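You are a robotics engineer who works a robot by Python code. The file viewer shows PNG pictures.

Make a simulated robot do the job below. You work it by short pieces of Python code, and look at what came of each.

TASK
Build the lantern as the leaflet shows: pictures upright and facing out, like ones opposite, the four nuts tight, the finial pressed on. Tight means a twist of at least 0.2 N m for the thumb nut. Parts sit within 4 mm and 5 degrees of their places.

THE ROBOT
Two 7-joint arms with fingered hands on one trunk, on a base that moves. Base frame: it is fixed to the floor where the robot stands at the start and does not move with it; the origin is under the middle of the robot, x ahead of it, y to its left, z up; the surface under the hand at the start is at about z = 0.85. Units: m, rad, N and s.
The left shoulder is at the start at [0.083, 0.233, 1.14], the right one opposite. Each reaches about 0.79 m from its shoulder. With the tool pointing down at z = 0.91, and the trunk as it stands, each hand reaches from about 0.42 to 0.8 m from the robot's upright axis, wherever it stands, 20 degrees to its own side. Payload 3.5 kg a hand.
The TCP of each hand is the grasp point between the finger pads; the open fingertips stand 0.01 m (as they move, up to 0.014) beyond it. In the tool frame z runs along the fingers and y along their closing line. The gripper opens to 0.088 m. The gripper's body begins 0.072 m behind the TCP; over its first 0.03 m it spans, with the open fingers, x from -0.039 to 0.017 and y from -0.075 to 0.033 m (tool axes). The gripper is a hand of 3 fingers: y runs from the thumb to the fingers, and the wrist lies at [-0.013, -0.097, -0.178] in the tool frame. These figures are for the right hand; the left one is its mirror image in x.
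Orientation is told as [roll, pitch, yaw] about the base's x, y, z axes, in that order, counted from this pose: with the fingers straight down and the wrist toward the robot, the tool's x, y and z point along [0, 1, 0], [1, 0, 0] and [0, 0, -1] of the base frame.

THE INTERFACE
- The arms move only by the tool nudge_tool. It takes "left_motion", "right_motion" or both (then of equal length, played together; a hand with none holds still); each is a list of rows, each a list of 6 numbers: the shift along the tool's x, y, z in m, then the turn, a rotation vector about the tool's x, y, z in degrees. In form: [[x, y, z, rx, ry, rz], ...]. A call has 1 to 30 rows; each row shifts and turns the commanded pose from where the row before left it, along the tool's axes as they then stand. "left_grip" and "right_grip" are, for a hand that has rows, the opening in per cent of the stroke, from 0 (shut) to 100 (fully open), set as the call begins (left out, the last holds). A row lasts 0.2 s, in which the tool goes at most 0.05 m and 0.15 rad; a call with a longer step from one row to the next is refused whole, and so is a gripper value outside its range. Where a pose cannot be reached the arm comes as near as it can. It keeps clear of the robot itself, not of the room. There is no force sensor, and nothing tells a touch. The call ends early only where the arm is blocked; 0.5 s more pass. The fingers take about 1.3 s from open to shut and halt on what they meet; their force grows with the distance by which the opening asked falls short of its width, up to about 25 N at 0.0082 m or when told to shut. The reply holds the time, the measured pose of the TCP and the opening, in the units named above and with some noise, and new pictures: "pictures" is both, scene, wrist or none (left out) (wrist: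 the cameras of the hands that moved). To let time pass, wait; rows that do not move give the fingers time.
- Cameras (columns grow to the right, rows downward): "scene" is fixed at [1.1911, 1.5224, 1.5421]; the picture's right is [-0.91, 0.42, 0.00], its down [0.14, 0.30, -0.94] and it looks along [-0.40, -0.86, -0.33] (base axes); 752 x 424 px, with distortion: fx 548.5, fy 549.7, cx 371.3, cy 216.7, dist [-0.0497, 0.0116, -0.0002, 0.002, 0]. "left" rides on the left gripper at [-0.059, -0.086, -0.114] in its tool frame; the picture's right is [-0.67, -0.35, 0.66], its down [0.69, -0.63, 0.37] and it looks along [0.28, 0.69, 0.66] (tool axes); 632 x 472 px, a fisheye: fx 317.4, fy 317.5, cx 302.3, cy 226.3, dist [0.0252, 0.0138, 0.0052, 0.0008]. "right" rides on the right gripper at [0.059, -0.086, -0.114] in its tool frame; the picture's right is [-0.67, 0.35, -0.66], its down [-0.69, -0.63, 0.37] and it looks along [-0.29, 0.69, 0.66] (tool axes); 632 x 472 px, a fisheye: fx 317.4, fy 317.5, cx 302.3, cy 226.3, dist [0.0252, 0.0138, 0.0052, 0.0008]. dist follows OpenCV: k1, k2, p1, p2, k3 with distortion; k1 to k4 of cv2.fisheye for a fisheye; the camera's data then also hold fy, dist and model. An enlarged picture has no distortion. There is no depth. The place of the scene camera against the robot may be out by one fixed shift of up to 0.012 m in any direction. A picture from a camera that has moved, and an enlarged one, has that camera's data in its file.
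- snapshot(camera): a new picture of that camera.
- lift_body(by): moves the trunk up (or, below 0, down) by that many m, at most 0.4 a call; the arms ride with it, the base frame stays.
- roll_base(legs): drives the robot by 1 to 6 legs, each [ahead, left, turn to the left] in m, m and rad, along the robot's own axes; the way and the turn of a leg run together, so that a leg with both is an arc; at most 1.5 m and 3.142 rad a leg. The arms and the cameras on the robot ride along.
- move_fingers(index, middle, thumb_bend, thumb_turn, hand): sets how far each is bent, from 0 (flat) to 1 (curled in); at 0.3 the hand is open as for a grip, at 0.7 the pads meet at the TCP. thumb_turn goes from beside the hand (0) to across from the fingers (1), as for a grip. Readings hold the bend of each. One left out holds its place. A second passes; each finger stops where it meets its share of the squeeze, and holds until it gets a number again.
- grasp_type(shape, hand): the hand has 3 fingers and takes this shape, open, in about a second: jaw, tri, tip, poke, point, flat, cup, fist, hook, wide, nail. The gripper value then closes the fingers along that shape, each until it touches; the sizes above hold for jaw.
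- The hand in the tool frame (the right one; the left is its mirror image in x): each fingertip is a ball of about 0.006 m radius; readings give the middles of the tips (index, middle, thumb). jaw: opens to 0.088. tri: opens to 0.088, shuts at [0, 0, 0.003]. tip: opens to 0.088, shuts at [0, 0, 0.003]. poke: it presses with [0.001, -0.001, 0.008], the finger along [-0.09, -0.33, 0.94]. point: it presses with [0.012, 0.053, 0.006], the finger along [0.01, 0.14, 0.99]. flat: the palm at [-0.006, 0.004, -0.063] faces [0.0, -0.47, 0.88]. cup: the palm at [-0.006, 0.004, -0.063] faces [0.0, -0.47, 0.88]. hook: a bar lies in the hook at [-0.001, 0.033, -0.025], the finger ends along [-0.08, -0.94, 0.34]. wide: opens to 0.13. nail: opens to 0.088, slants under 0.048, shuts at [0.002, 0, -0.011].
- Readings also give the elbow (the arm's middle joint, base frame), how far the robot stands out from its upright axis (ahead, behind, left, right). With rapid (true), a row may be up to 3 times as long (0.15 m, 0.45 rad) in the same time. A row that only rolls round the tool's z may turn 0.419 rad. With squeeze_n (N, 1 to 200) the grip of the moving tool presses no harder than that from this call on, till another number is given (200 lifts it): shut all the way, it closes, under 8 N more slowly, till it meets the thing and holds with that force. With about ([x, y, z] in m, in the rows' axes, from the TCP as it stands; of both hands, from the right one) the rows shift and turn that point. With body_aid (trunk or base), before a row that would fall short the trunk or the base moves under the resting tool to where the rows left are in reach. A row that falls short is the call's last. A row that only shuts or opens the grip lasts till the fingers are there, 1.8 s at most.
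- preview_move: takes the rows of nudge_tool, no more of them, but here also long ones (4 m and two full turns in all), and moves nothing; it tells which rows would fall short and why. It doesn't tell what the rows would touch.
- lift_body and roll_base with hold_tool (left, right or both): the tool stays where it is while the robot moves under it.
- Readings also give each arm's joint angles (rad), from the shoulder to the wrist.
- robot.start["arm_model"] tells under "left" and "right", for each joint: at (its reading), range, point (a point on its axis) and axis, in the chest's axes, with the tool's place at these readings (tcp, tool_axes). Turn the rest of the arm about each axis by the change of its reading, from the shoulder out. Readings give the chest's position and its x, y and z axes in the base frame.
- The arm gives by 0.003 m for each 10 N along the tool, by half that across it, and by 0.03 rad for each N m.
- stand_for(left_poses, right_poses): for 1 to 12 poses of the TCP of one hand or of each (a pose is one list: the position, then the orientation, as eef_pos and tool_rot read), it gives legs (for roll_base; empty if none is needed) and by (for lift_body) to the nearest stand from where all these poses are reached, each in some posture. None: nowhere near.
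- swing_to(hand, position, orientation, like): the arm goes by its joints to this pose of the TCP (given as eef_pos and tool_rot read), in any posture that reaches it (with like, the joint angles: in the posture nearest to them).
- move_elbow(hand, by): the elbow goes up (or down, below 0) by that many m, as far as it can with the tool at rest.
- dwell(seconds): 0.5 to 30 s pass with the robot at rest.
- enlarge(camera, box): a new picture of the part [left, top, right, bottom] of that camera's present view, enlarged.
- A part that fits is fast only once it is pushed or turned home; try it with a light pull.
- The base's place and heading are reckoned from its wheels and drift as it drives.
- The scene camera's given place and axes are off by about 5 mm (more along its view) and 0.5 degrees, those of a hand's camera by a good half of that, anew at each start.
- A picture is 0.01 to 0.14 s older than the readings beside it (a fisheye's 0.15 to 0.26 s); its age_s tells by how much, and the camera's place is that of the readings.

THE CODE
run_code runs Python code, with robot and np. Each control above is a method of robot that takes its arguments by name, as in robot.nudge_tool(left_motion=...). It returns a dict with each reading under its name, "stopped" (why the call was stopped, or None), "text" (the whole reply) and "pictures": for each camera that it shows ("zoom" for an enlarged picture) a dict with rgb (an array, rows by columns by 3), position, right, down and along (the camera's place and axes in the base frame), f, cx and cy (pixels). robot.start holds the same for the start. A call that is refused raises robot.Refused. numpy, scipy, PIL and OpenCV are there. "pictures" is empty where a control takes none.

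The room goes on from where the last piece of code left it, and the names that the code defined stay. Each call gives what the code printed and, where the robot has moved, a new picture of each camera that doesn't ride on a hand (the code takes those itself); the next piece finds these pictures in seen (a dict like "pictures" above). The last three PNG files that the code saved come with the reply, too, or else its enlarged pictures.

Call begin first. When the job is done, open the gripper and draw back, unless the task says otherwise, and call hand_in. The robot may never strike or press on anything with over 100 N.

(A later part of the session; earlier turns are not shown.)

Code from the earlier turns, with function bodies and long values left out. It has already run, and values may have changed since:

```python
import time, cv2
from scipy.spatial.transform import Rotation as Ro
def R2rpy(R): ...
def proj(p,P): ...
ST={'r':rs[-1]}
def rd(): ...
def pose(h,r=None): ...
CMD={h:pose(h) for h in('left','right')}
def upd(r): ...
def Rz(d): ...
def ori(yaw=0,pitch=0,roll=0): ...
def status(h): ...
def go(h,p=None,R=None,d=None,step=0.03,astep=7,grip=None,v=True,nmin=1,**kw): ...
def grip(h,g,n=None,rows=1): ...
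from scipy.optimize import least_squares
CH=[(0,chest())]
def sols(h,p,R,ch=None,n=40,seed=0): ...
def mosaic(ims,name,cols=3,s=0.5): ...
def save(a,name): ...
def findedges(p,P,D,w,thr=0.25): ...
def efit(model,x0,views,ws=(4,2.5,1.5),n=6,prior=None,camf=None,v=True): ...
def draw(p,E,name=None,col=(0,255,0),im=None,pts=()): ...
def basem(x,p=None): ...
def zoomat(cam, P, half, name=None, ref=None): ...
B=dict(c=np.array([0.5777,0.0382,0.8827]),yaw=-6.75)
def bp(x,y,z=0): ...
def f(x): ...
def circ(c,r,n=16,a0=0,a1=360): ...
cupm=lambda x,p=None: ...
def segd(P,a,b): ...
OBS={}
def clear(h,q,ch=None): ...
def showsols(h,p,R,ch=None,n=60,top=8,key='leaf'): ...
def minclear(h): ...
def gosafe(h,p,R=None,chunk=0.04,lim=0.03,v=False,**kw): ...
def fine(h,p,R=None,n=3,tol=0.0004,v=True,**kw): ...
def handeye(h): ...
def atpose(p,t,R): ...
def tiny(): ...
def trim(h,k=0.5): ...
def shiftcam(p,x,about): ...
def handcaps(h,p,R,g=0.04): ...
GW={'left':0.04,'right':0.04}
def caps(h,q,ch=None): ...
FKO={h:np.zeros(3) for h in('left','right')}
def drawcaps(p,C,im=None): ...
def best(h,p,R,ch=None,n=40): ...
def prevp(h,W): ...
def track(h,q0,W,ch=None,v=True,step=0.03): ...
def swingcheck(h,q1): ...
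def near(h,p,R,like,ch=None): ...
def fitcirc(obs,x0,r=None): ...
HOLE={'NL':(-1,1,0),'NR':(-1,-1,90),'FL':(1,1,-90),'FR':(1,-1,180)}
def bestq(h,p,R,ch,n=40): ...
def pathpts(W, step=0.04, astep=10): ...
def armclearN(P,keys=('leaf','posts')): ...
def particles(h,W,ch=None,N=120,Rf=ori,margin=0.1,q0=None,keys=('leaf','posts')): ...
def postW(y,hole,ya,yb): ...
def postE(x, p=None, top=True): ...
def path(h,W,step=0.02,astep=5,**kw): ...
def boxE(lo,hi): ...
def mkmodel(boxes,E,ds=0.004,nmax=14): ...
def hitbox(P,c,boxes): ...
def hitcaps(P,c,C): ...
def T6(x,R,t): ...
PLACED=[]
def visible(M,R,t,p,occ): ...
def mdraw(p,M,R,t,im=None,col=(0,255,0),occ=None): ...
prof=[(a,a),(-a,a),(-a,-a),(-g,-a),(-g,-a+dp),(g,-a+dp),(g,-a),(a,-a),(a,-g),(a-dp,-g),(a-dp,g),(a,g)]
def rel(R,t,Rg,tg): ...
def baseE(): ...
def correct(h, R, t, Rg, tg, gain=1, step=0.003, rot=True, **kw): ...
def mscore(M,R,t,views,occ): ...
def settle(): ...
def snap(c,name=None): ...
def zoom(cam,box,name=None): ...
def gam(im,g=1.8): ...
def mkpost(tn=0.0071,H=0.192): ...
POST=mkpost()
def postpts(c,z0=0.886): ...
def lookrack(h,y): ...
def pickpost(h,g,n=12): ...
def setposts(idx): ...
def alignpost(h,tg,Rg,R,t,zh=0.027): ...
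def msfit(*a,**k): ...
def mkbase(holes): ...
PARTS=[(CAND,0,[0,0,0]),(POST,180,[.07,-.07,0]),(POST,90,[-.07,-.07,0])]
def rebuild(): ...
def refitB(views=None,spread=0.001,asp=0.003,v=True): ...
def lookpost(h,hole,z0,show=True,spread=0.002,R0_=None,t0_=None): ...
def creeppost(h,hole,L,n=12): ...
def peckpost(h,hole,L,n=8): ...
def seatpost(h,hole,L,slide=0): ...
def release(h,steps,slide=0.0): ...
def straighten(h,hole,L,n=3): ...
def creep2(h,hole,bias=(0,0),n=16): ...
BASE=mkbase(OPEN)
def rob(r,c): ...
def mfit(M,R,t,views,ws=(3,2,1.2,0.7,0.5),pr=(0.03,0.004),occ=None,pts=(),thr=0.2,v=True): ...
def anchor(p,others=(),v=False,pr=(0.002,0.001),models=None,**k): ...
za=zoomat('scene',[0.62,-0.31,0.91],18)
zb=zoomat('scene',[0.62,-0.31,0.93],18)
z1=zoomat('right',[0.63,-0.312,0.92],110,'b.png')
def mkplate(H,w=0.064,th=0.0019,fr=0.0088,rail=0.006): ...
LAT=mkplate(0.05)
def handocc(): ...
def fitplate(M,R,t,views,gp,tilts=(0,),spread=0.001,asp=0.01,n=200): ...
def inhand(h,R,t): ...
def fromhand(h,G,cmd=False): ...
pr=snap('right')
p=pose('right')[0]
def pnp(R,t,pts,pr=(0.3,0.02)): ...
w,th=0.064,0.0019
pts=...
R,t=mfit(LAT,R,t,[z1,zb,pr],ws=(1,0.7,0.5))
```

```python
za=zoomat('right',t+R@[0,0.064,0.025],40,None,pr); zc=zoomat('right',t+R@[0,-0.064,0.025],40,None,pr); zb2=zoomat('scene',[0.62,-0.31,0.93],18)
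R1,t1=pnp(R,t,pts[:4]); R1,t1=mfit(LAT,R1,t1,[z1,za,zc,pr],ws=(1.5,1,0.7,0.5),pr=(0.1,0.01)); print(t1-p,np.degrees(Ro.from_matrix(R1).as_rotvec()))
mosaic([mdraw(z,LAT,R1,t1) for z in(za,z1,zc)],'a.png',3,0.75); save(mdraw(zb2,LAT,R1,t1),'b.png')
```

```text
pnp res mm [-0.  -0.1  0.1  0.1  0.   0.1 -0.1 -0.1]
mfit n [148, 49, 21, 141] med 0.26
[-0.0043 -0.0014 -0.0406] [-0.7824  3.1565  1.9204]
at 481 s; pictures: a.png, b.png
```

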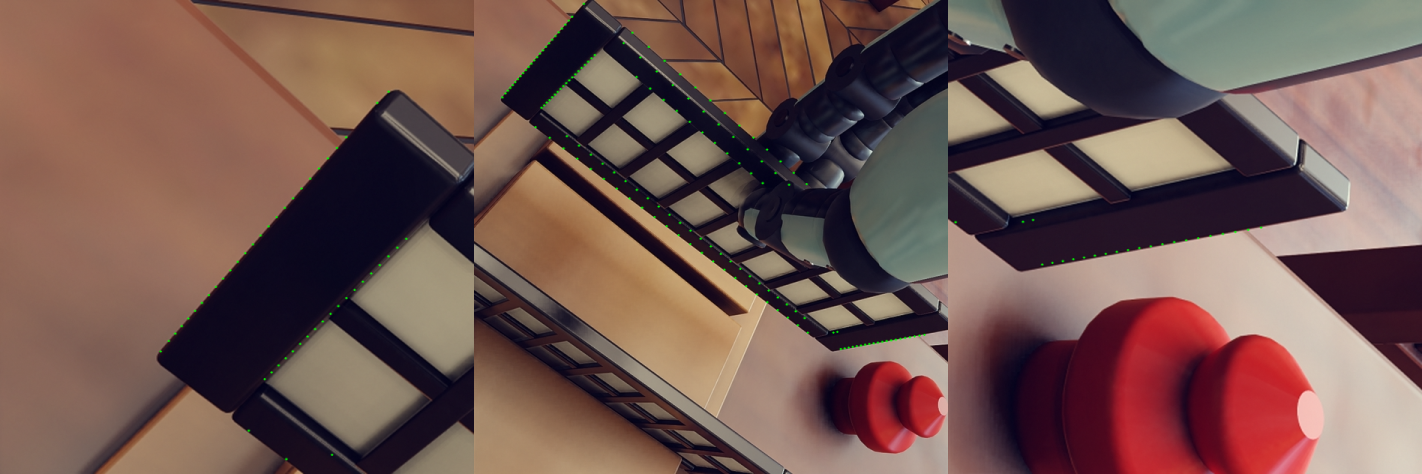

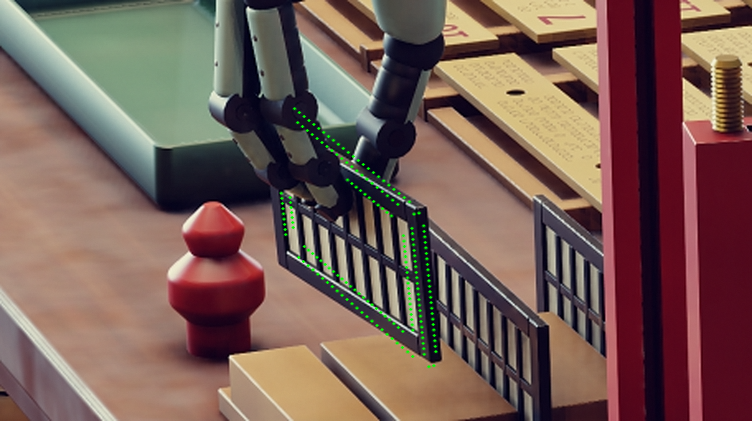

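```python
CP=[(za,529,119,(1,1,1)),(za,209,479,(-1,1,0)),(zc,97,361,(-1,-1,0)),(zc,531,281,(-1,-1,1)),(zc,536,240,(1,-1,1)),(z1,37,133,(-1,1,0)),(z1,477,468,(-1,-1,0)),
(zb2,423,208,(0,1,1)),(zb2,435,361,(0,1,0)),(zb2,279,264,(1,-1,0))]
def f(x):
    r,tt=T6(x,R1,t1); o=[]
    for pp,u,v,(i,j,k) in CP:
        X=r@np.array([i*0.0018,j*x[6],k*x[7]])+tt+(x[8:11] if pp['cam']=='scene' else 0)
        o.append((proj(pp,X)[0]-[u,v])/pp['f']*np.linalg.norm(tt-pp['position'])*1e3)
    return np.r_[np.concatenate(o),x[8:11]/0.001*0.3]
s=least_squares(f,np.r_[np.zeros(6),0.064,0.05,0,0,0],x_scale=1e-3); print(s.fun.round(1),s.x[6:]); r,tt=T6(s.x,R1,t1); print(tt-p,np.degrees(Ro.from_matrix(r).as_rotvec())); tiny()
```

```text
[ 1.6  1.  -0.9 -0.4 -0.2 -1.1  0.2  0.7  0.1  0.6 -1.2 -0.3 -0.  -1.1 -0.9  0.7  0.6  0.7  0.3 -1.5 -0.1  0.2 -0.4] [ 0.0654  0.0495 -0.0003  0.0006 -0.0014]
[-0.0037 -0.0024 -0.041 ] [1.5489 3.0721 3.544 ]
at 481 s; pictures: t.png
```

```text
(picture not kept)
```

```python
ims=[];ims2=[]
for k in range(4):
    ST['still']=None; zz=zoomat('scene',[0.62,-0.31,0.93],18); ims.append(zz['rgb'][120:400,240:480]); ims2.append(zoom('right',[150,170,370,390])['rgb'])
    print(rd()['t'],rd()['right_fingertips'])
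mosaic(ims,'a.png',4,1.3); mosaic(ims2,'b.png',4,0.5)
print([np.abs(ims2[k].astype(int)-ims2[0]).mean().round(2) for k in range(4)])
```

```text
482.0 [[0.0081, 0.0042, 0.0036], [-0.0073, 0.0066, 0.0035], [-0.0008, -0.0081, 0.0035]]
482.5 [[0.0081, 0.0042, 0.0036], [-0.0073, 0.0066, 0.0035], [-0.0008, -0.0081, 0.0035]]
483.0 [[0.0082, 0.0054, 0.0028], [-0.0073, 0.0066, 0.0035], [-0.0008, -0.0081, 0.0035]]
483.5 [[0.0072, 0.0045, 0.0029], [-0.0073, 0.0066, 0.0035], [-0.0008, -0.0081, 0.0035]]
[np.float64(0.0), np.float64(7.42), np.float64(7.49), np.float64(9.85)]
at 484 s; pictures: scene, a.png, b.png
```

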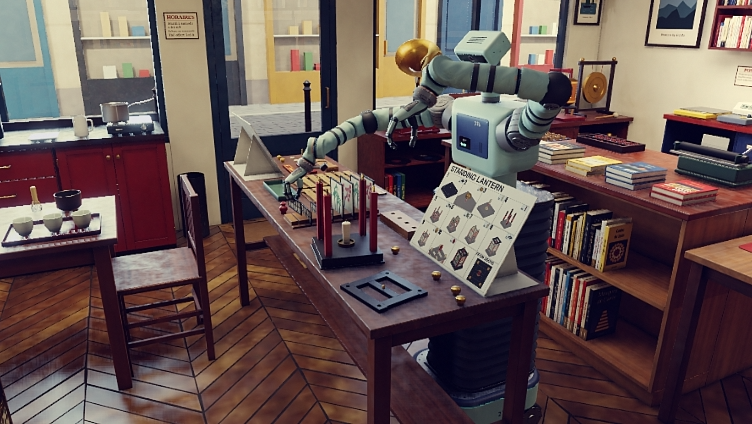

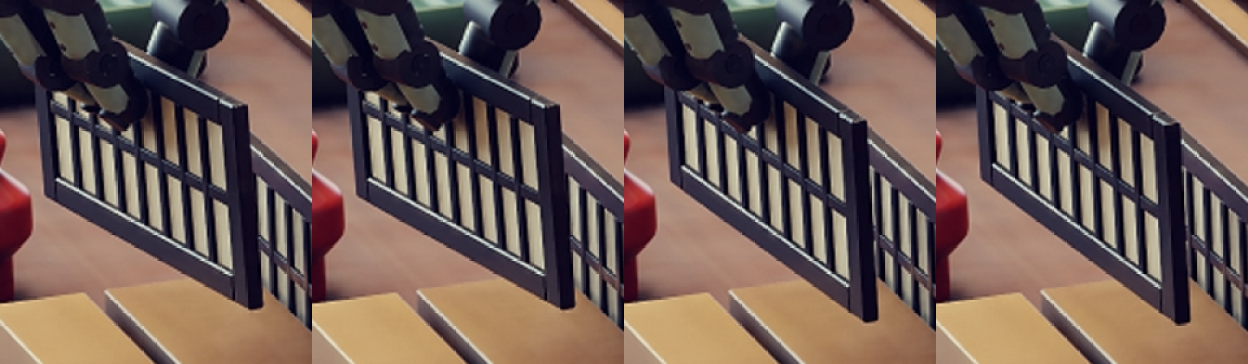

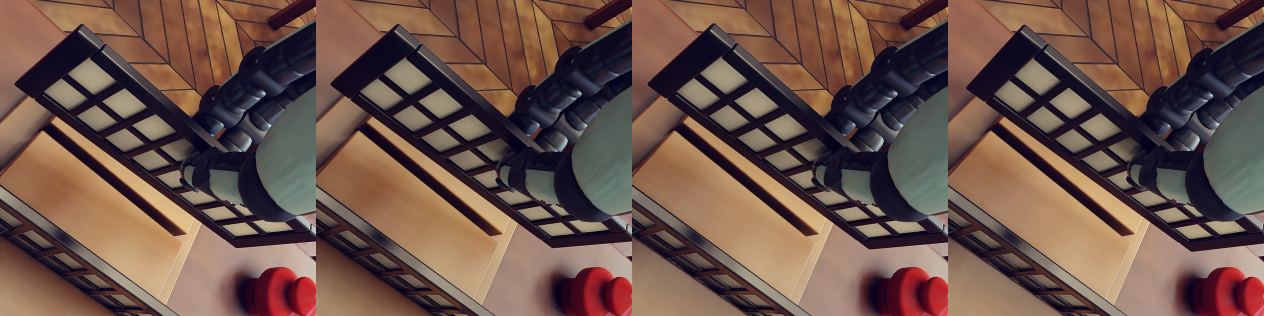

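```python
def watch(n,R,t,M=LAT,h='right'):
    for k in range(n):
        ST['still']=None; pr=snap(h); z1=zoom(h,[150,170,390,410] if h=='right' else [242,170,482,410]); q=[atpose(x,*CMD[h]) for x in(pr,z1)]
        R,t=mfit(M,R,t,q,ws=(3,2,1,0.6),pr=(0.05,0.002),v=False)
        e=[(t+R@[0,s*0.064,0]-CMD[h][0])*1000 for s in(1,-1)]
        print('  ',rd()['t'],np.degrees(Ro.from_matrix(R).as_rotvec()).round(1),e[0].round(1),e[1].round(1),(np.array(rd()[h+'_fingertips'])[:,1]*1000).round(1))
    return R,t
R,t=watch(6,R1,t1)
grip('right',0,n=9); R,t=watch(8,R,t); tiny()
```

```text
484.0 [ 0.  -0.1  3.5] [ -5.8  64.2 -41.3] [  2.1 -63.6 -41.4] [ 4.5  6.6 -8.1]
   484.5 [ 0.  -0.1  3.5] [ -5.7  64.2 -41.4] [  2.1 -63.6 -41.5] [ 4.5  6.6 -8.1]
   485.0 [ 0.  -0.1  3.5] [ -5.8  64.2 -41.4] [  2.1 -63.6 -41.5] [ 4.5  6.6 -8.1]
   485.6 [ 0.  -0.1  3.5] [ -5.7  64.2 -41.4] [  2.1 -63.6 -41.5] [ 4.5  6.6 -8.1]
   486.1 [ 0.  -0.1  3.5] [ -5.8  64.2 -41.4] [  2.1 -63.6 -41.5] [ 4.5  6.6 -8.1]
   486.6 [ 0.  -0.1  3.5] [ -5.7  64.2 -41.4] [  2.1 -63.6 -41.5] [ 4.5  6.6 -8.1]
right pos [ 0.6305 -0.311   0.9409] rpy [ 0.2 -0.1 -0.1] err_mm [ 0.7  0.8 -0.1] aerr [ 0.2 -0.1  0.3] w 0.0001 [0.69, 0.7, 0.69, 1.0]
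   487.7 [-0.3  2.4  2.1] [ -5.2  63.9 -42.1] [ -0.4 -64.1 -41.6] [ 5.2  6.  -6.9]
   488.2 [-0.3  2.5  2.2] [ -5.2  63.9 -42.1] [ -0.4 -64.  -41.6] [ 5.2  6.  -6.9]
   488.7 [-0.3  2.5  2.2] [ -5.2  63.9 -42.1] [ -0.4 -64.  -41.5] [ 5.2  6.  -6.9]
   489.2 [-0.3  2.5  2.1] [ -5.2  63.9 -42.1] [ -0.4 -64.  -41.6] [ 5.2  6.  -6.9]
   489.7 [-0.3  2.5  2.1] [ -5.2  63.9 -42.1] [ -0.4 -64.  -41.6] [ 5.2  6.  -6.9]
   490.2 [-0.3  2.5  2.2] [ -5.2  63.9 -42.1] [ -0.4 -64.  -41.6] [ 5.2  6.  -6.9]
   490.7 [-0.3  2.5  2.2] [ -5.2  63.9 -42.1] [ -0.4 -64.  -41.6] [ 5.2  6.  -6.9]
   491.2 [-0.3  2.5  2.2] [ -5.2  63.9 -42.1] [ -0.4 -64.  -41.6] [ 5.2  6.  -6.9]
at 491 s; pictures: scene, t.png
```

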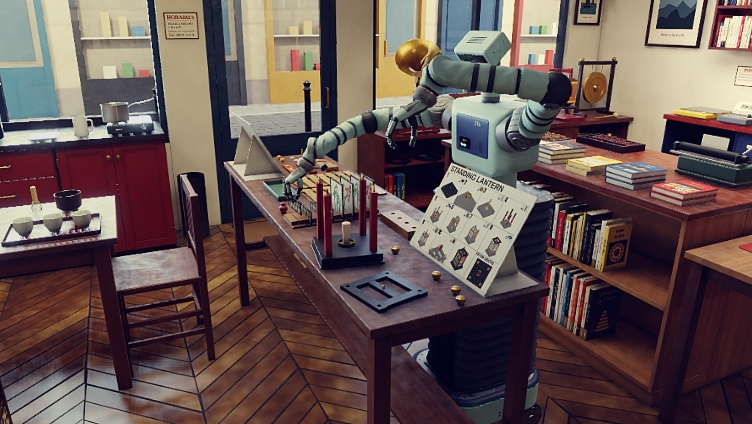

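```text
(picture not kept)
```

```python
G=inhand('right',R,t); G=(CMD['right'][1].T@R,CMD['right'][1].T@(t-CMD['right'][0]))
SIDE={'F':((0.07,0),0),'N':((-0.07,0),180),'L':((0,0.07),90),'R':((0,-0.07),-90)}
def sidepose(side,z,flip=False):
    (x,y),a=SIDE[side]; return Rz(B['yaw']+a+(180 if flip else 0)),bp(x,y,z)
def handfor(G,Rg,tg): Rh=Rg@G[0].T; return tg-Rh@G[1],Rh
Rg,tg=sidepose('F',0.217); ph,Rh=handfor(G,Rg,tg); print(ph,np.degrees(R2rpy(Rh)))
W=[([0.63,-0.312,1.0],ori(0)),([0.61,-0.25,1.17],Rh),(ph+[0,0,0.025],Rh),(ph,Rh)]
if prevp('right',W+[(ph-[0,0,0.16],Rh)]): path('right',W)
def plateviews(h,R,t,half=42):
    pr=snap(h); zs=[zoomat(h,t+R@[0,s*0.064,0.004],half,None,pr) for s in(1,-1)]
    z2=zoomat('scene',t+[0,0,0.01],36); return pr,zs,z2
R,t=fromhand('right',G,True); pr,zs,z2=plateviews('right',R,t)
def alld(p,items):
    im=None
    for M,R,t,c in items: im=mdraw(p,M,R,t,im,c)
    return im
it=[(LAT,R,t,(0,255,0))]+[(m,r,tt,(0,255,255)) for m,r,tt in PLACED[1:]]
mosaic([alld(p,it) for p in zs],'a.png',2,0.9); save(alld(z2,it),'b.png'); save(pr['rgb'],'c.png')
```

```text
[0.6435 0.0322 1.1446] [  0.3483  -2.4719 -13.8182]
11 rows: every row is in reach | right 
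   [1.21, 1.077, -1.148, 1.358, 1.419, -1.082, 0.965] ('panels', ('cam', 0.124)) 0.0005
   [1.562, 1.091, -1.148, 1.527, 1.628, -1.635, 1.531] ('chest', ('upper', 0.131)) 0.0005
   [1.838, 0.22, -1.22, 0.723, 1.557, -1.693, 1.648] ('chest', ('upper', 0.058)) 0.0005
   [1.789, 0.241, -1.239, 0.799, 1.522, -1.674, 1.695] ('chest', ('upper', 0.064)) 0.0005
right pos [0.644  0.0319 1.1446] rpy [  0.2  -2.3 -13.6] err_mm [ 0.5 -0.3 -0. ] aerr [-0.1  0.2  0.2] w 0.0005
at 500 s; pictures: scene, a.png, b.png, c.png
```

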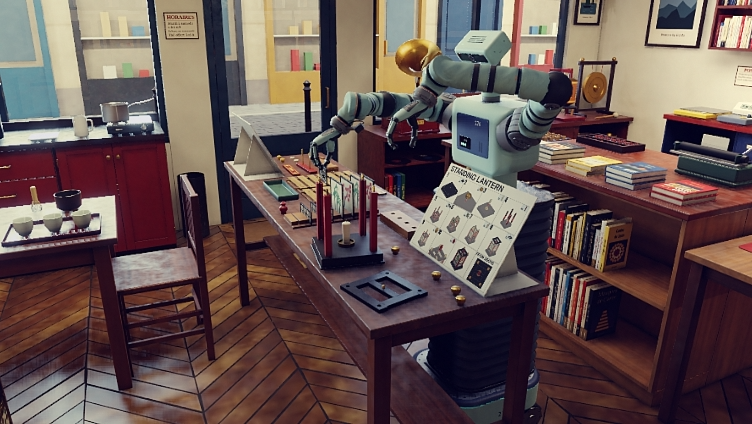

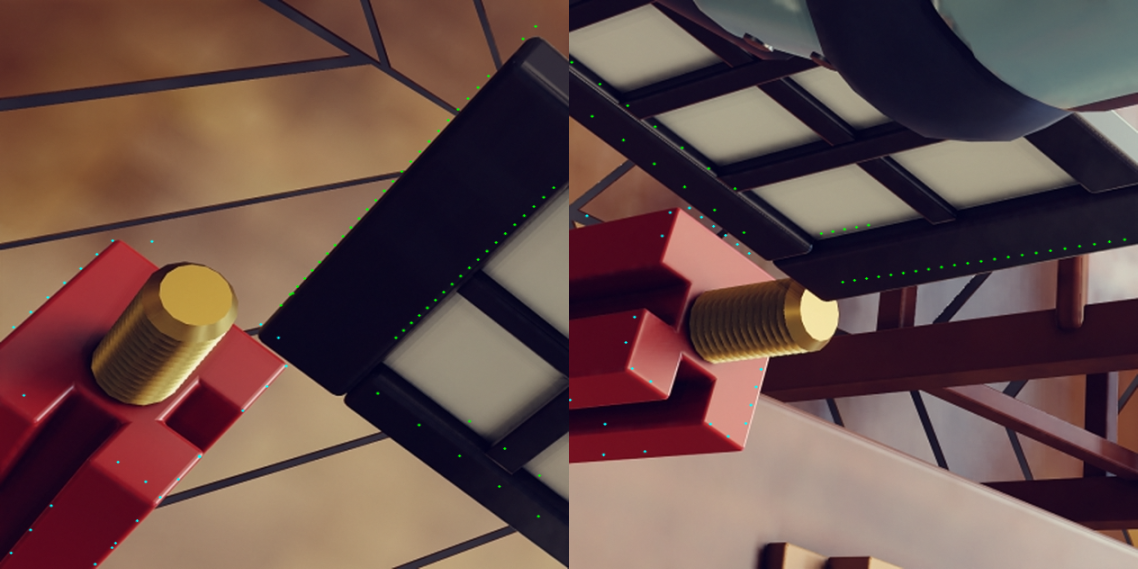

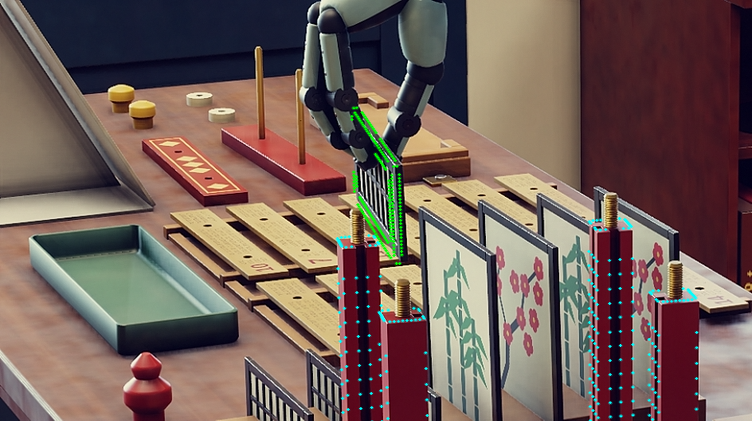

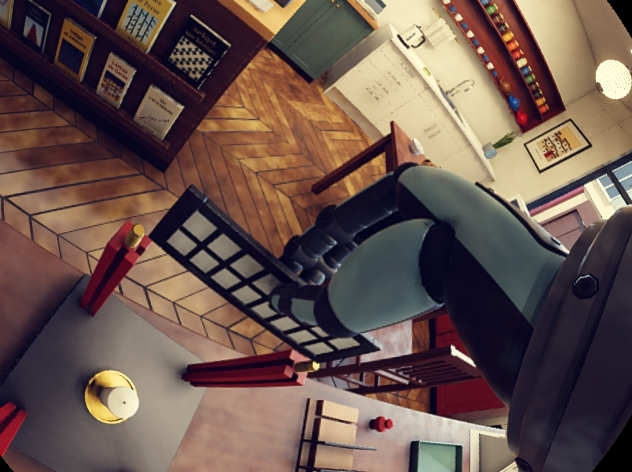

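```python
E=[]
for i,(x,y) in enumerate(prof):
    x2,y2=prof[(i+1)%12]; k=lambda v:np.sign(v)*min(abs(v),0.0098)
    if i not in(4,5,9,10): E.append(([k(x),k(y),-0.04],[k(x),k(y),0]))
    E.append(([k(x),k(y),0],[k(x2),k(y2),0]))
PTOP=mkmodel([([-.0098,-.0098,-0.19],[.005,.0098,0]),([-.0098,-.005,-0.19],[.0098,.0098,0]),([-.004,-.004,0],[.004,.004,0.018])][2:]+[([-.0097,-.005,-0.19],[.005,.0097,0]),([-.0097,-.0097,-0.19],[-.003,0,0]),([.003,-.0097,-0.19],[.0097,-.003,0]),([0,.003,-0.19],[.0097,.0097,0])],E,0.0012,14)
ENDS={'F':('FL','FR'),'N':('NL','NR'),'L':('FL','NL'),'R':('FR','NR')}
TOPOFF={k:np.zeros(3) for k in HOLE}
def toppose(k): i,j,dy=HOLE[k]; return Rz(B['yaw']+dy),bp(.07*i,.07*j,0.192)+TOPOFF[k]
def lookplate(h,side,M,R,t,flip=False,spread=0.001,show=True,tops=True,asp=0.012):
    refitB(v=False); tn=[toppose(k) for k in ENDS[side]]
    pr=snap(h); zs=[zoomat(h,tt+(bp(*SIDE[side][0],0.192)-tt)*0.12+[0,0,max(0,(t[2]-tt[2]))*0.4+0.004],42,None,pr) for r,tt in tn]
    z2=zoomat('scene',bp(*SIDE[side][0],0.192+M['H']*0.25),36); occ=handocc()
    keep=PLACED[:]; PLACED[:]=[x for x in keep if x[0] is not POST or min(np.linalg.norm((x[2]-tt)[:2]) for r,tt in tn)>0.02]+[(M,R,t)]
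    try:
        vs=anchor(pr,zs,models=[(BASE,Rz(B['yaw']),B['c'])]+[(PTOP,r,tt) for r,tt in tn])
        T_=[mfit(PTOP,r,tt,vs+[z2],ws=(1.5,1,0.6),pr=(0.003,0.003,0.02,0.001,0.001,0.0003),occ=occ,v=False) for r,tt in tn]
        PLACED[:]=keep
        R,t=msfit(M,R,t,vs+[z2],spread=spread,aspread=asp,n=300,top=3,pr=(0.05,0.004),occ=occ)
        Rg,tg=sidepose(side,0,flip); mid=(T_[0][1]+T_[1][1])/2; al=T_[0][1]-T_[1][1]; al[2]=0; span=np.linalg.norm(al); al/=span
        if al@Rg[:,1]<0: al=-al
        Rg=np.c_[np.cross(al,[0,0,1]),al,[0,0,1.]]
        e=[(Rg.T@(t+R@[0,s*0.064,0]-mid)-[0,s*0.064,0])*1000 for s in(1,-1)]
        print('  ends(n,along,up)',e[0].round(1),e[1].round(1),'rot',np.degrees(Ro.from_matrix(Rg.T@R).as_rotvec()).round(1),'span',round(span*1000,1))
        if show:
            PLACED.append((M,R,t)); it=[(M,R,t,(0,255,0))]+[(PTOP,r,tt,(0,255,255)) for r,tt in T_]
            a=[cv2.resize(alld(p,it),None,fx=0.666,fy=0.666,interpolation=cv2.INTER_AREA) for p in vs[1:]]; b=alld(z2,it)[:,190:560]
            save(np.hstack([x[:420] for x in a+[b]]),'a.png')
    finally: PLACED[:]=keep
    return dict(R=R,t=t,Rg=Rg,mid=mid,e=np.array(e),tops=T_,views=vs+[z2])
t0=time.time(); Lk=lookplate('right','F',LAT,R,t,spread=0.0015); print(time.time()-t0,[((tt-toppose(k)[1])*1000).round(1) for k,(r,tt) in zip(ENDS['F'],Lk['tops'])])
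```

```text
ends(n,along,up) [-2.3  0.2 26.1] [-0.6  0.2 25.6] rot [0.2 1.5 0.7] span 140.2
13.44656229019165 [array([-0.5,  0.1,  0.4]), array([ 0.2, -0.3, -0.2])]
at 500 s; pictures: a.png
```

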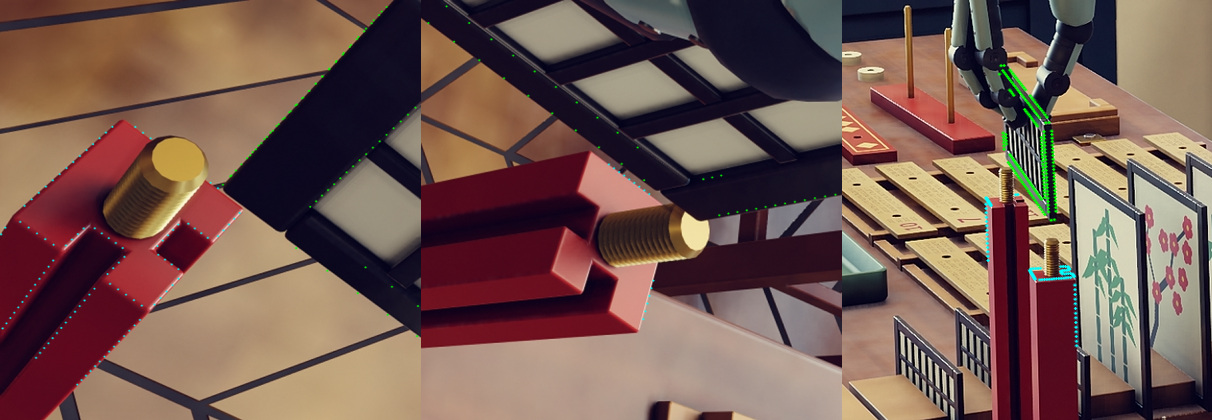

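```python
def plateto(h,side,M,Lk,z,flip=False,rot=True,step=0.003,**kw):
    Rg=Lk['Rg']; tg=Lk['mid']+[0,0,z]
    if not rot:  # keep the tilt, fix only yaw and in-plane level
        a=Ro.from_matrix(Rg.T@Lk['R']).as_rotvec(); Rg=Rg@Ro.from_rotvec([0,a[1],0]).as_matrix()
    correct(h,Lk['R'],Lk['t'],Rg,tg,step=step,v=False)
    return lookplate(h,side,M,Rg,tg,flip,**kw)
Lk=plateto('right','F',LAT,Lk,0.02); Lk=plateto('right','F',LAT,Lk,0.003)
```

```text
ends(n,along,up) [ 0.1 -0.2 20.1] [-0.1 -0.2 19.7] rot [ 0.2  0.1 -0.1] span 140.2
  ends(n,along,up) [ 3.2 -1.   2.2] [-1.2 -0.9  5.9] rot [-1.7 -0.9 -1.9] span 140.3
at 504 s; pictures: scene, a.png
```

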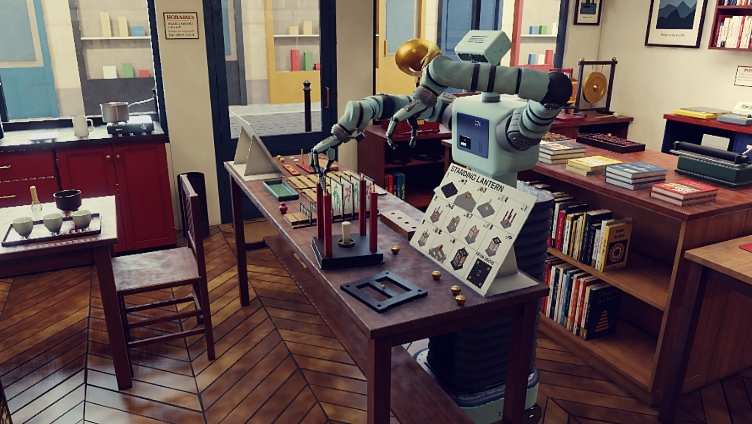

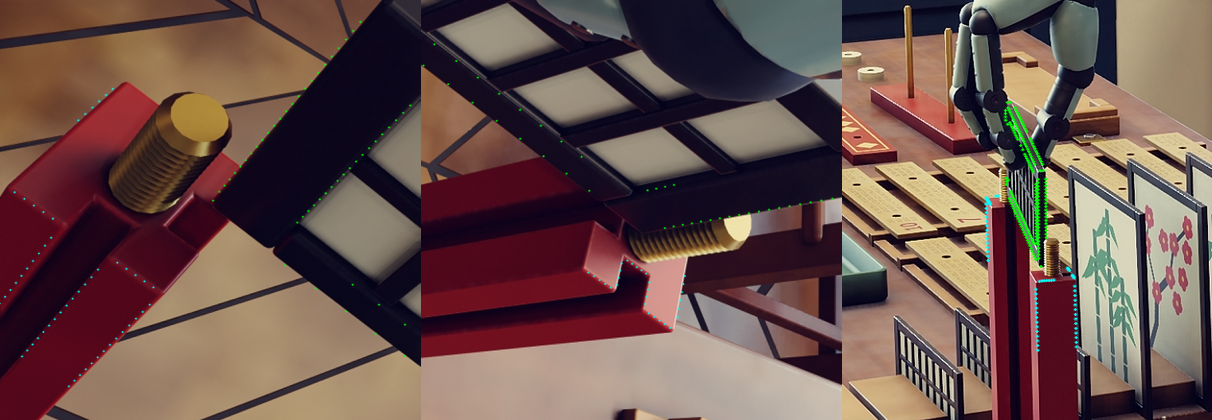

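```python
print(rd()['right_fingertips'])
Lk=plateto('right','F',LAT,Lk,0.003); print(rd()['right_fingertips'])
ST['still']=None; Lk=lookplate('right','F',LAT,Lk['R'],Lk['t'])
```

```text
[[0.0082, 0.0044, 0.0031], [-0.008, 0.0051, 0.0022], [0.0, -0.0069, 0.0015]]
  ends(n,along,up) [-2.  -0.5  3. ] [ 0.6 -0.5  3.3] rot [-0.2 -0.4  1.2] span 140.3
[[0.0082, 0.0044, 0.0031], [-0.0068, 0.0049, 0.0025], [0.0, -0.0069, 0.0015]]
  ends(n,along,up) [-2.2 -0.3  3. ] [ 0.5 -0.3  3.4] rot [-0.2 -0.5  1.2] span 140.3
at 506 s; pictures: scene, a.png
```

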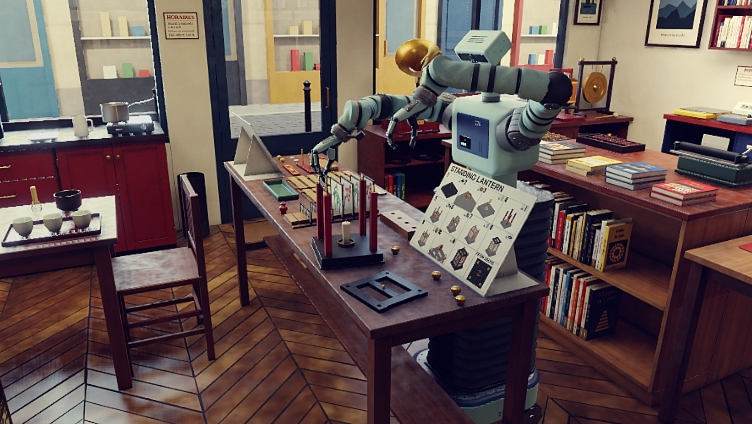

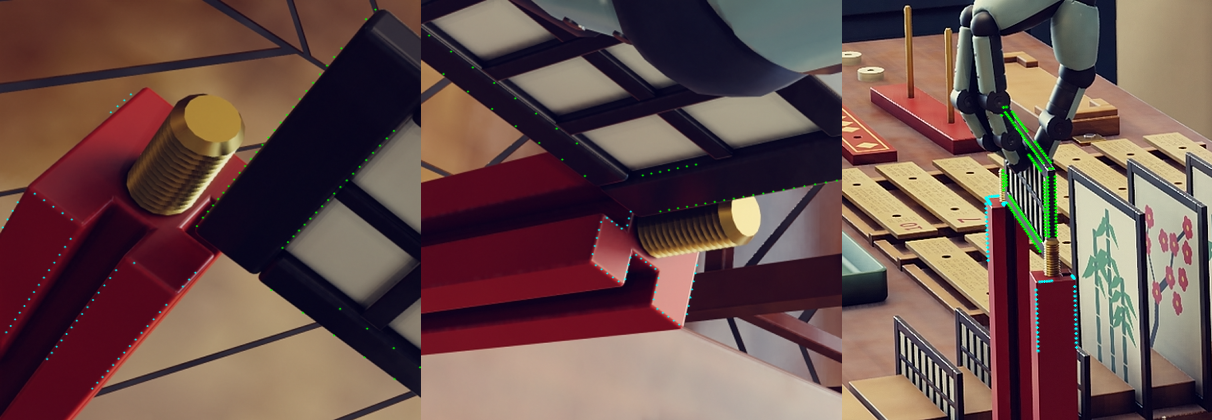

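```python
def enterplate(h,side,M,Lk,flip=False,n=12):
    for i in range(n):
        e=Lk['e']; zs=e[:,2]
        if zs.max()<-2.5: return True,Lk
        good=(np.abs(e[:,0])<0.85)|(zs<-1.0)
        Rg=Lk['Rg']; a=Ro.from_matrix(Rg.T@Lk['R']).as_rotvec()
        if good.all() and abs(e[:,1].mean())<0.9:
            dz=-min(0.004,max(0.002,zs.max()*1e-3+0.003)); print('down',round(dz*1e3,1),end='')
            go(h,d=np.r_[-(Rg@[e[:,0].mean()*0.5e-3,e[:,1].mean()*0.5e-3,0])[:2],dz],step=0.002,v=False)
            Lk=lookplate(h,side,M,Lk['R'],Lk['t']+[0,0,dz*0.7],flip)
        else:
            # keep an end that is already in, lift one that rests on the post
            z=0.0015 if zs.min()>-1 else max(zs.mean()*1e-3,(zs.min()+1.0)*0.5e-3)
            keepx=0 if zs.min()>-1 else np.sign(a[0])*max(abs(a[0]),(1.0-zs.min())/128)
            Rt=Rg@Ro.from_rotvec([keepx,a[1] if abs(a[1])<0.03 else a[1]*0.3,a[2]*0.15]).as_matrix(); tg=Lk['mid']+[0,0,z]+Rg@[e[:,0].mean()*0.15e-3,0,0]
            print('fix',end=''); correct(h,Lk['R'],Lk['t'],Rt,tg,step=0.002,v=False,nmin=2); Lk=lookplate(h,side,M,Rt,tg,flip)
    return False,Lk
ok,Lk=enterplate('right','F',LAT,Lk); print(ok,status('right'))
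```

```text
fix  ends(n,along,up) [-0.9 -0.3  0.1] [-0.2 -0.3  0.9] rot [-0.4 -0.4  0.4] span 140.3
fix  ends(n,along,up) [-0.1  2.1  2.6] [ 0.4  2.2 -0.3] rot [ 1.3 -0.3  0.2] span 140.1
fix  ends(n,along,up) [ 1.2 -1.   2.3] [ 0.5 -1.   1.8] rot [ 0.2 -0.4 -0.3] span 140.2
fix  ends(n,along,up) [0.8 0.  1.5] [1.2 0.  1. ] rot [ 0.2 -0.4  0.2] span 140.2
fix  ends(n,along,up) [-0.2 -0.3  1.1] [ 0.1 -0.3  2. ] rot [-0.4 -0.3  0.1] span 140.2
down -4.0  ends(n,along,up) [-0.4 -0.1 -3.1] [-0.6 -0.1 -2.4] rot [-0.3 -0.5 -0.1] span 140.1
down -2.0  ends(n,along,up) [-0.6 -0.7 -4.7] [-0.5 -0.7 -3.9] rot [-0.4 -0.5  0. ] span 140.3
True right pos [0.6428 0.0314 1.1142] rpy [  0.3  -3.3 -13.8] err_mm [-0.5 -1.3  0. ] aerr [-0.2 -0.   0.1] w 0.0001
at 514 s; pictures: scene, a.png
```

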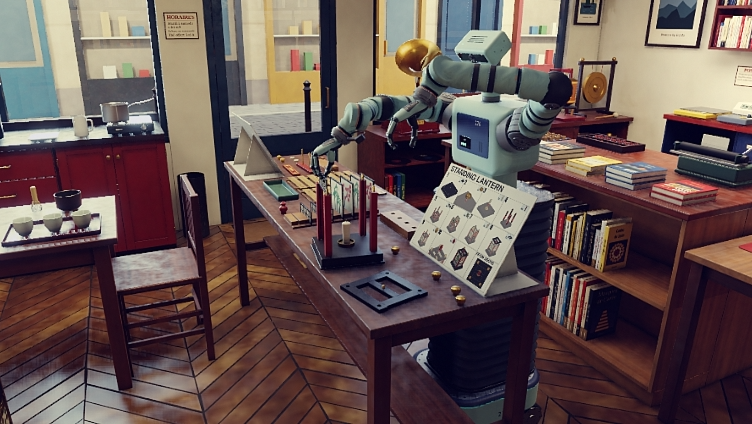

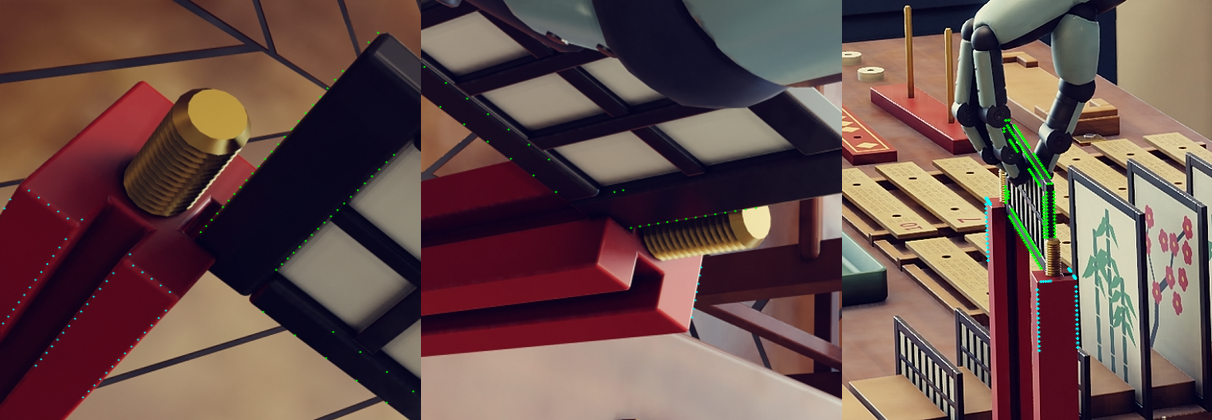

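```python
def rebuild():
    PLACED[:]=[(m,Rz(B['yaw']+y),bp(*t)) for m,y,t in PARTS]
    OBS['lant']=np.array(sum([postpts(bp(*t)) for m,y,t in PARTS if m is POST],[])+[list(bp(.013*np.cos(a),.013*np.sin(a),z)) for a in np.arange(0,6.2,0.78) for z in(0.04,0.073)]+[list(bp(0,0,0.083))])
def handcaps(h,p,R,g=0.04):
    s=1 if h=='right' else -1; T_=lambda x,y,z:p+R@np.array([s*x,y,z]); a=g/2+0.006
    return {'f1':(T_(0.007,a,0.003),T_(0.012,0.026+a*0.55,-0.03),0.008),'f2':(T_(-0.007,a,0.003),T_(-0.014,0.026+a*0.55,-0.03),0.008),
    'knuck':(T_(-0.002,0.02+a*0.5,-0.035),T_(-0.002,0.018,-0.07),0.018),'palm':(T_(-0.002,0.018,-0.075),T_(-0.008,-0.04,-0.108),0.018),
    'thumb':(T_(0,-a,0.003),T_(0,-0.022-a*0.6,-0.04),0.008),'thumb2':(T_(0,-0.02-a*0.5,-0.045),T_(-0.003,-0.028,-0.08),0.013),
    'hand':(T_(-0.013,-0.058,-0.128),T_(-0.013,-0.097,-0.178),0.036),'cam':(T_(0.059,-0.096,-0.122),T_(0.064,-0.106,-0.132),0.017),'stalk':(T_(0.02,-0.07,-0.12),T_(0.059,-0.096,-0.125),0.009)}
rebuild(); GW['right']=0.012
def slidedown(h,dist,lim=0.015,chunk=0.02):
    done=0
    while done<dist-1e-6:
        d=min(chunk,dist-done); p,R=CMD[h]
        q=track(h,rd()[h+'_joint angles'],[(p-[0,0,d],R)],v=False)[0][-1]; c=clear(h,q); c.pop('chest'); k=min(c,key=lambda k:c[k][1])
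        if c[k][1]<lim+0.01 and c[k][0] in('fore','upper'):
            r=upd(robot.move_elbow(hand=h,by=0.05)); q=track(h,rd()[h+'_joint angles'],[(p-[0,0,d],R)],v=False)[0][-1]; c=clear(h,q); c.pop('chest'); k=min(c,key=lambda k:c[k][1])
        if c[k][1]<lim: print('stop at',round(done,3),k,c[k]); break
        if not go(h,d=[0,0,-d],step=0.005,v=False): break
        done+=d; err=(pose(h)[0]-CMD[h][0])*1000; c0=B['c'].copy(); refitB(v=False)
        print('  down',round(done,3),k,c[k],'err',err.round(1),'base',((B['c']-c0)*1000).round(1))
        if err[2]>3.5 or np.linalg.norm(B['c']-c0)>0.0015: print('resistance'); break
    return done
dn=slidedown('right',0.187)
z2=zoomat('scene',bp(0.02,0,0.15),55,'a.png'); pr=snap('right','b.png')
```

```text
down 0.02 lant ('f2', 0.045) err [ 0.9 -0.7  0.2] base [0.  0.1 0. ]
  down 0.04 lant ('f2', 0.042) err [ 1.2 -0.1 -0.5] base [ 0. -0.  0.]
  down 0.06 lant ('f2', 0.04) err [-0.7 -0.5  0.7] base [-0. -0.  0.]
  down 0.08 lant ('knuck', 0.039) err [-1.   0.4 -0.4] base [-0.  0.  0.]
  down 0.1 lant ('cam', 0.037) err [ 1.  -0.4 -0.9] base [0. 0. 0.]
  down 0.12 lant ('cam', 0.022) err [-0.5  0.   0.9] base [ 0. -0.  0.]
stop at 0.12 lant ('cam', 0.013)
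at 524 s; pictures: scene, a.png, b.png
```

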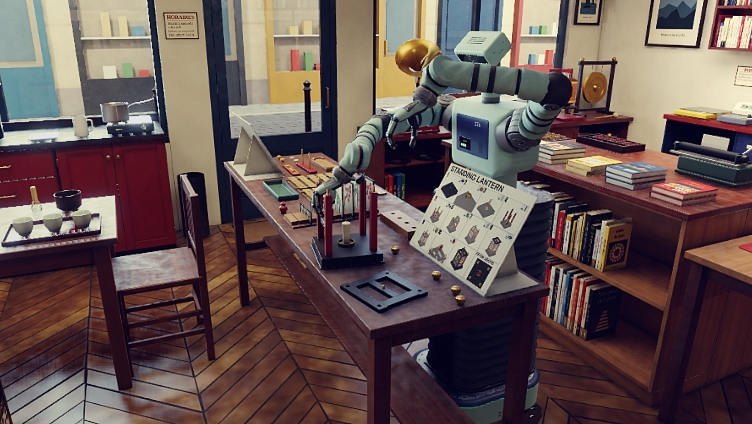

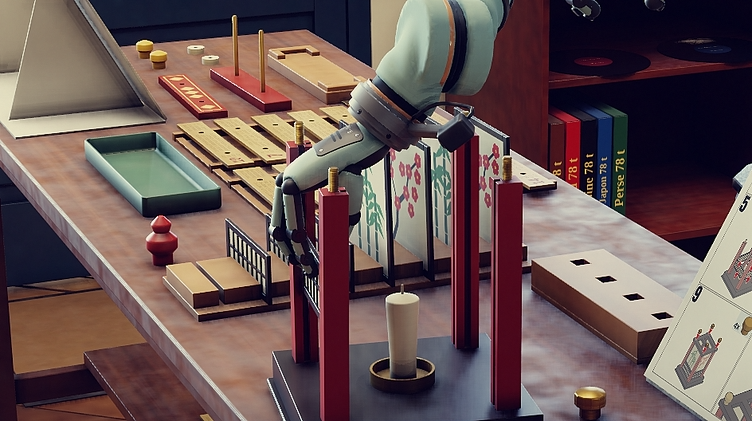

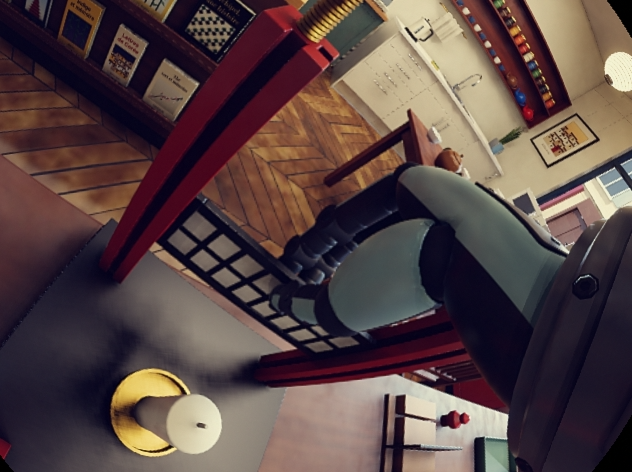

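```python
def leanabout(h,deg,ax=0):
    p,R=CMD[h]; c=p+R@[0,0,0.003]; dR=Ro.from_rotvec(R[:,ax]*np.radians(deg)).as_matrix()
    return go(h,c+dR@(p-c),dR@R,astep=2)
leanabout('right',8); print(clear('right',rd()['right_joint angles']))
dn+=slidedown('right',0.186-dn,lim=0.012,chunk=0.015); print(dn)
z2=zoomat('scene',bp(0.02,0,0.12),55,'a.png'); pr=snap('right','b.png')
```

```text
right pos [0.643  0.0322 0.9943] rpy [  0.6   4.7 -13.8] err_mm [-0.7 -0.4  0.1] aerr [ 0.1 -0.1  0.1] w 0.0001
{'leaf': ('upper', 0.204), 'panels': ('upper', 0.186), 'chest': ('upper', 0.056), 'posts': ('thumb', 6.016), 'lant': ('palm', 0.034)}
  down 0.015 lant ('hand', 0.034) err [1.2 0.9 0.8] base [-0. -0.  0.]
  down 0.03 lant ('fore', 0.022) err [ 0.5 -0.7  0.6] base [-0.  0.  0.]
  down 0.045 lant ('fore', 0.015) err [0.4 1.  0.2] base [0.1 0.  0. ]
stop at 0.045 lant ('fore', -0.001)
0.165
at 532 s; pictures: scene, a.png, b.png
```

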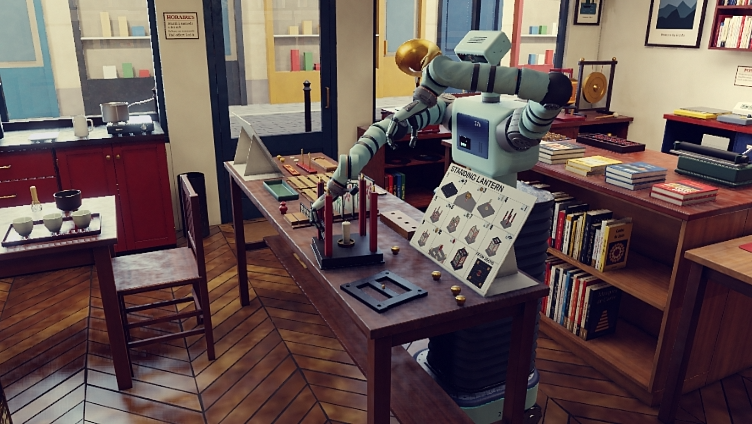

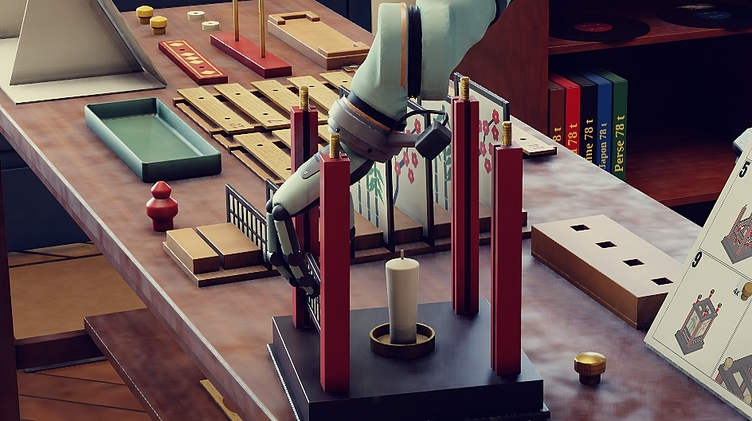

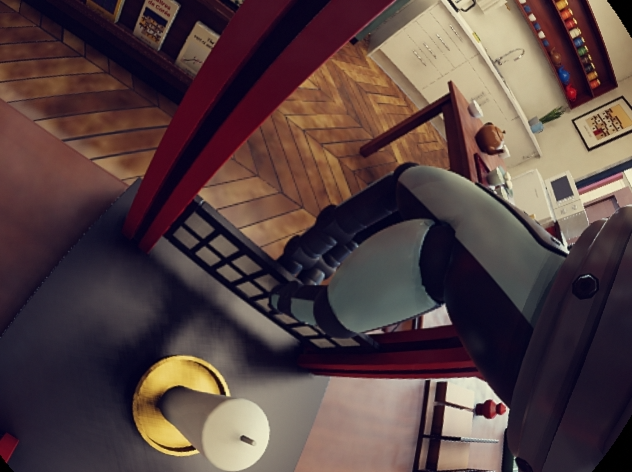

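```python
go('right',grip=18,nmin=5); GW['right']=0.018
pr0=snap('right')
go('right',d=[0,0,0.04],step=0.01); print(minclear('right'))
go('right',d=[0,0,0.14],step=0.02); print(minclear('right'))
def checkplate(h,side,M,z,flip=False):
    refitB(v=False); Rg,tg=sidepose(side,z,flip); pr=snap(h); z1=zoomat(h,tg+[0,0,M['H']/2],75,None,pr); z2=zoomat('scene',bp(0,0,0.1),50); vs=anchor(pr,[z1])+[z2]
    R,t=msfit(M,Rg,tg,vs,spread=0.001,aspread=0.005,n=200,top=2); print('  seat (n,along,up)',(Rg.T@(t-tg)*1000).round(1),np.degrees(Ro.from_matrix(Rg.T@R).as_rotvec()).round(1))
    save(np.hstack([cv2.resize(mdraw(vs[1],M,R,t),(421,421),interpolation=cv2.INTER_AREA),mdraw(z2,M,R,t)[:,170:600]]),'a.png')
checkplate('right','F',LAT,0); PARTS.append((LAT,0,[0.07,0,0])); rebuild()
```

```text
right pos [0.6441 0.0337 0.9496] rpy [  0.4   4.7 -13.8] err_mm [0.4 1.1 0.4] aerr [-0.1 -0.1  0.1] w 0.014
right pos [0.6436 0.0341 0.9907] rpy [  0.4   4.7 -13.8] err_mm [-0.1  1.5  1.5] aerr [-0.1 -0.1  0.1] w 0.014
('lant', ('palm', 0.035))
right pos [0.6434 0.0345 1.1294] rpy [  0.6   4.9 -13.9] err_mm [-0.3  1.9  0.2] aerr [ 0.1  0.1 -0. ] w 0.014
('chest', ('upper', 0.046))
  seat (n,along,up) [1.3 0.2 1.9] [-0.3 -1.7  0.2]
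at 539 s; pictures: scene, a.png
```

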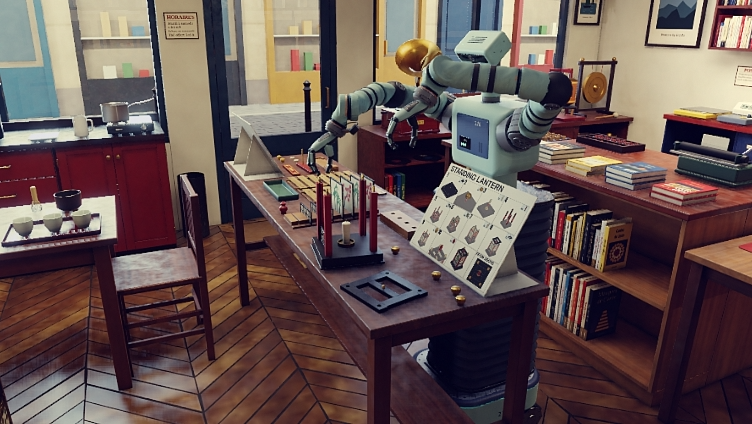

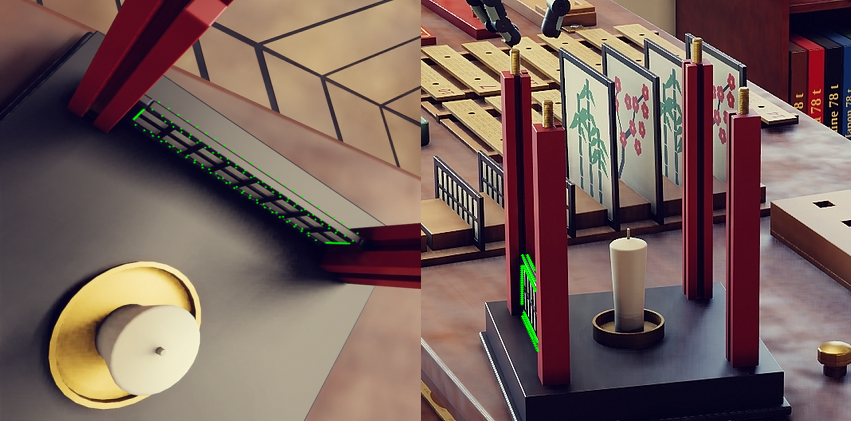

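```python
z=zoomat('scene',bp(0.07,0,0.02),14); save(gam(draw(z,[(bp(0.072,-.06),bp(0.072,.06)),(bp(0.072,-.06,.05),bp(0.072,.06,.05))])),'a.png')
def reachmargin(h,p,R,ch):
    Q,P=sols(h,np.array(p)-R@FKO[h],R,ch,30); k=(P[:,3,2]>1.1)&(Q[:,2]<0.3) if len(Q) else []
    return None if not np.any(k) else round(float(Q[k][:,3].max()),2)
yb=B['yaw']
tests={'F1.215':(bp(.07,0,.33),ori(yb)),'L1.215':(bp(0,.07,.33),ori(yb+90)),'L1.0':(bp(0,.07,.1),ori(yb+90)),'R1.215':(bp(0,-.07,.33),ori(yb+90)),'N':(bp(-.07,0,.33),ori(yb)),'L2':([.5875,-.312,.9],ori(0)),'P1_180':([.464,-.31,.987],ori(180)),'P2_180':([.4225,-.31,.987],ori(180)),'P3_0':([.381,-.31,.987],ori(0)),'P4_0':([.339,-.31,.987],ori(0))}
for ci in(0,1):
    for dy in(0,0.08):
        ch=(CH[ci][1][0]+[0,dy,0],CH[ci][1][1]); print(CH[ci][0],dy,{k:reachmargin('right',*v,ch) for k,v in tests.items()})
```

```text
0 0 {'F1.215': None, 'L1.215': None, 'L1.0': 0.88, 'R1.215': 0.99, 'N': 1.27, 'L2': 1.76, 'P1_180': 1.4, 'P2_180': 1.63, 'P3_0': None, 'P4_0': None}
0 0.08 {'F1.215': 0.84, 'L1.215': 0.54, 'L1.0': 1.15, 'R1.215': 1.08, 'N': 1.53, 'L2': 1.64, 'P1_180': 1.29, 'P2_180': 1.53, 'P3_0': 2.4, 'P4_0': None}
0.1 0 {'F1.215': 0.5, 'L1.215': None, 'L1.0': 0.27, 'R1.215': 1.07, 'N': 1.39, 'L2': 1.47, 'P1_180': 1.16, 'P2_180': 1.43, 'P3_0': 2.42, 'P4_0': None}
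0.1 0.08 {'F1.215': 0.94, 'L1.215': 0.66, 'L1.0': 0.83, 'R1.215': 1.15, 'N': 1.64, 'L2': 1.34, 'P1_180': 1.04, 'P2_180': 1.32, 'P3_0': 2.28, 'P4_0': 2.42}
at 539 s; pictures: a.png
```

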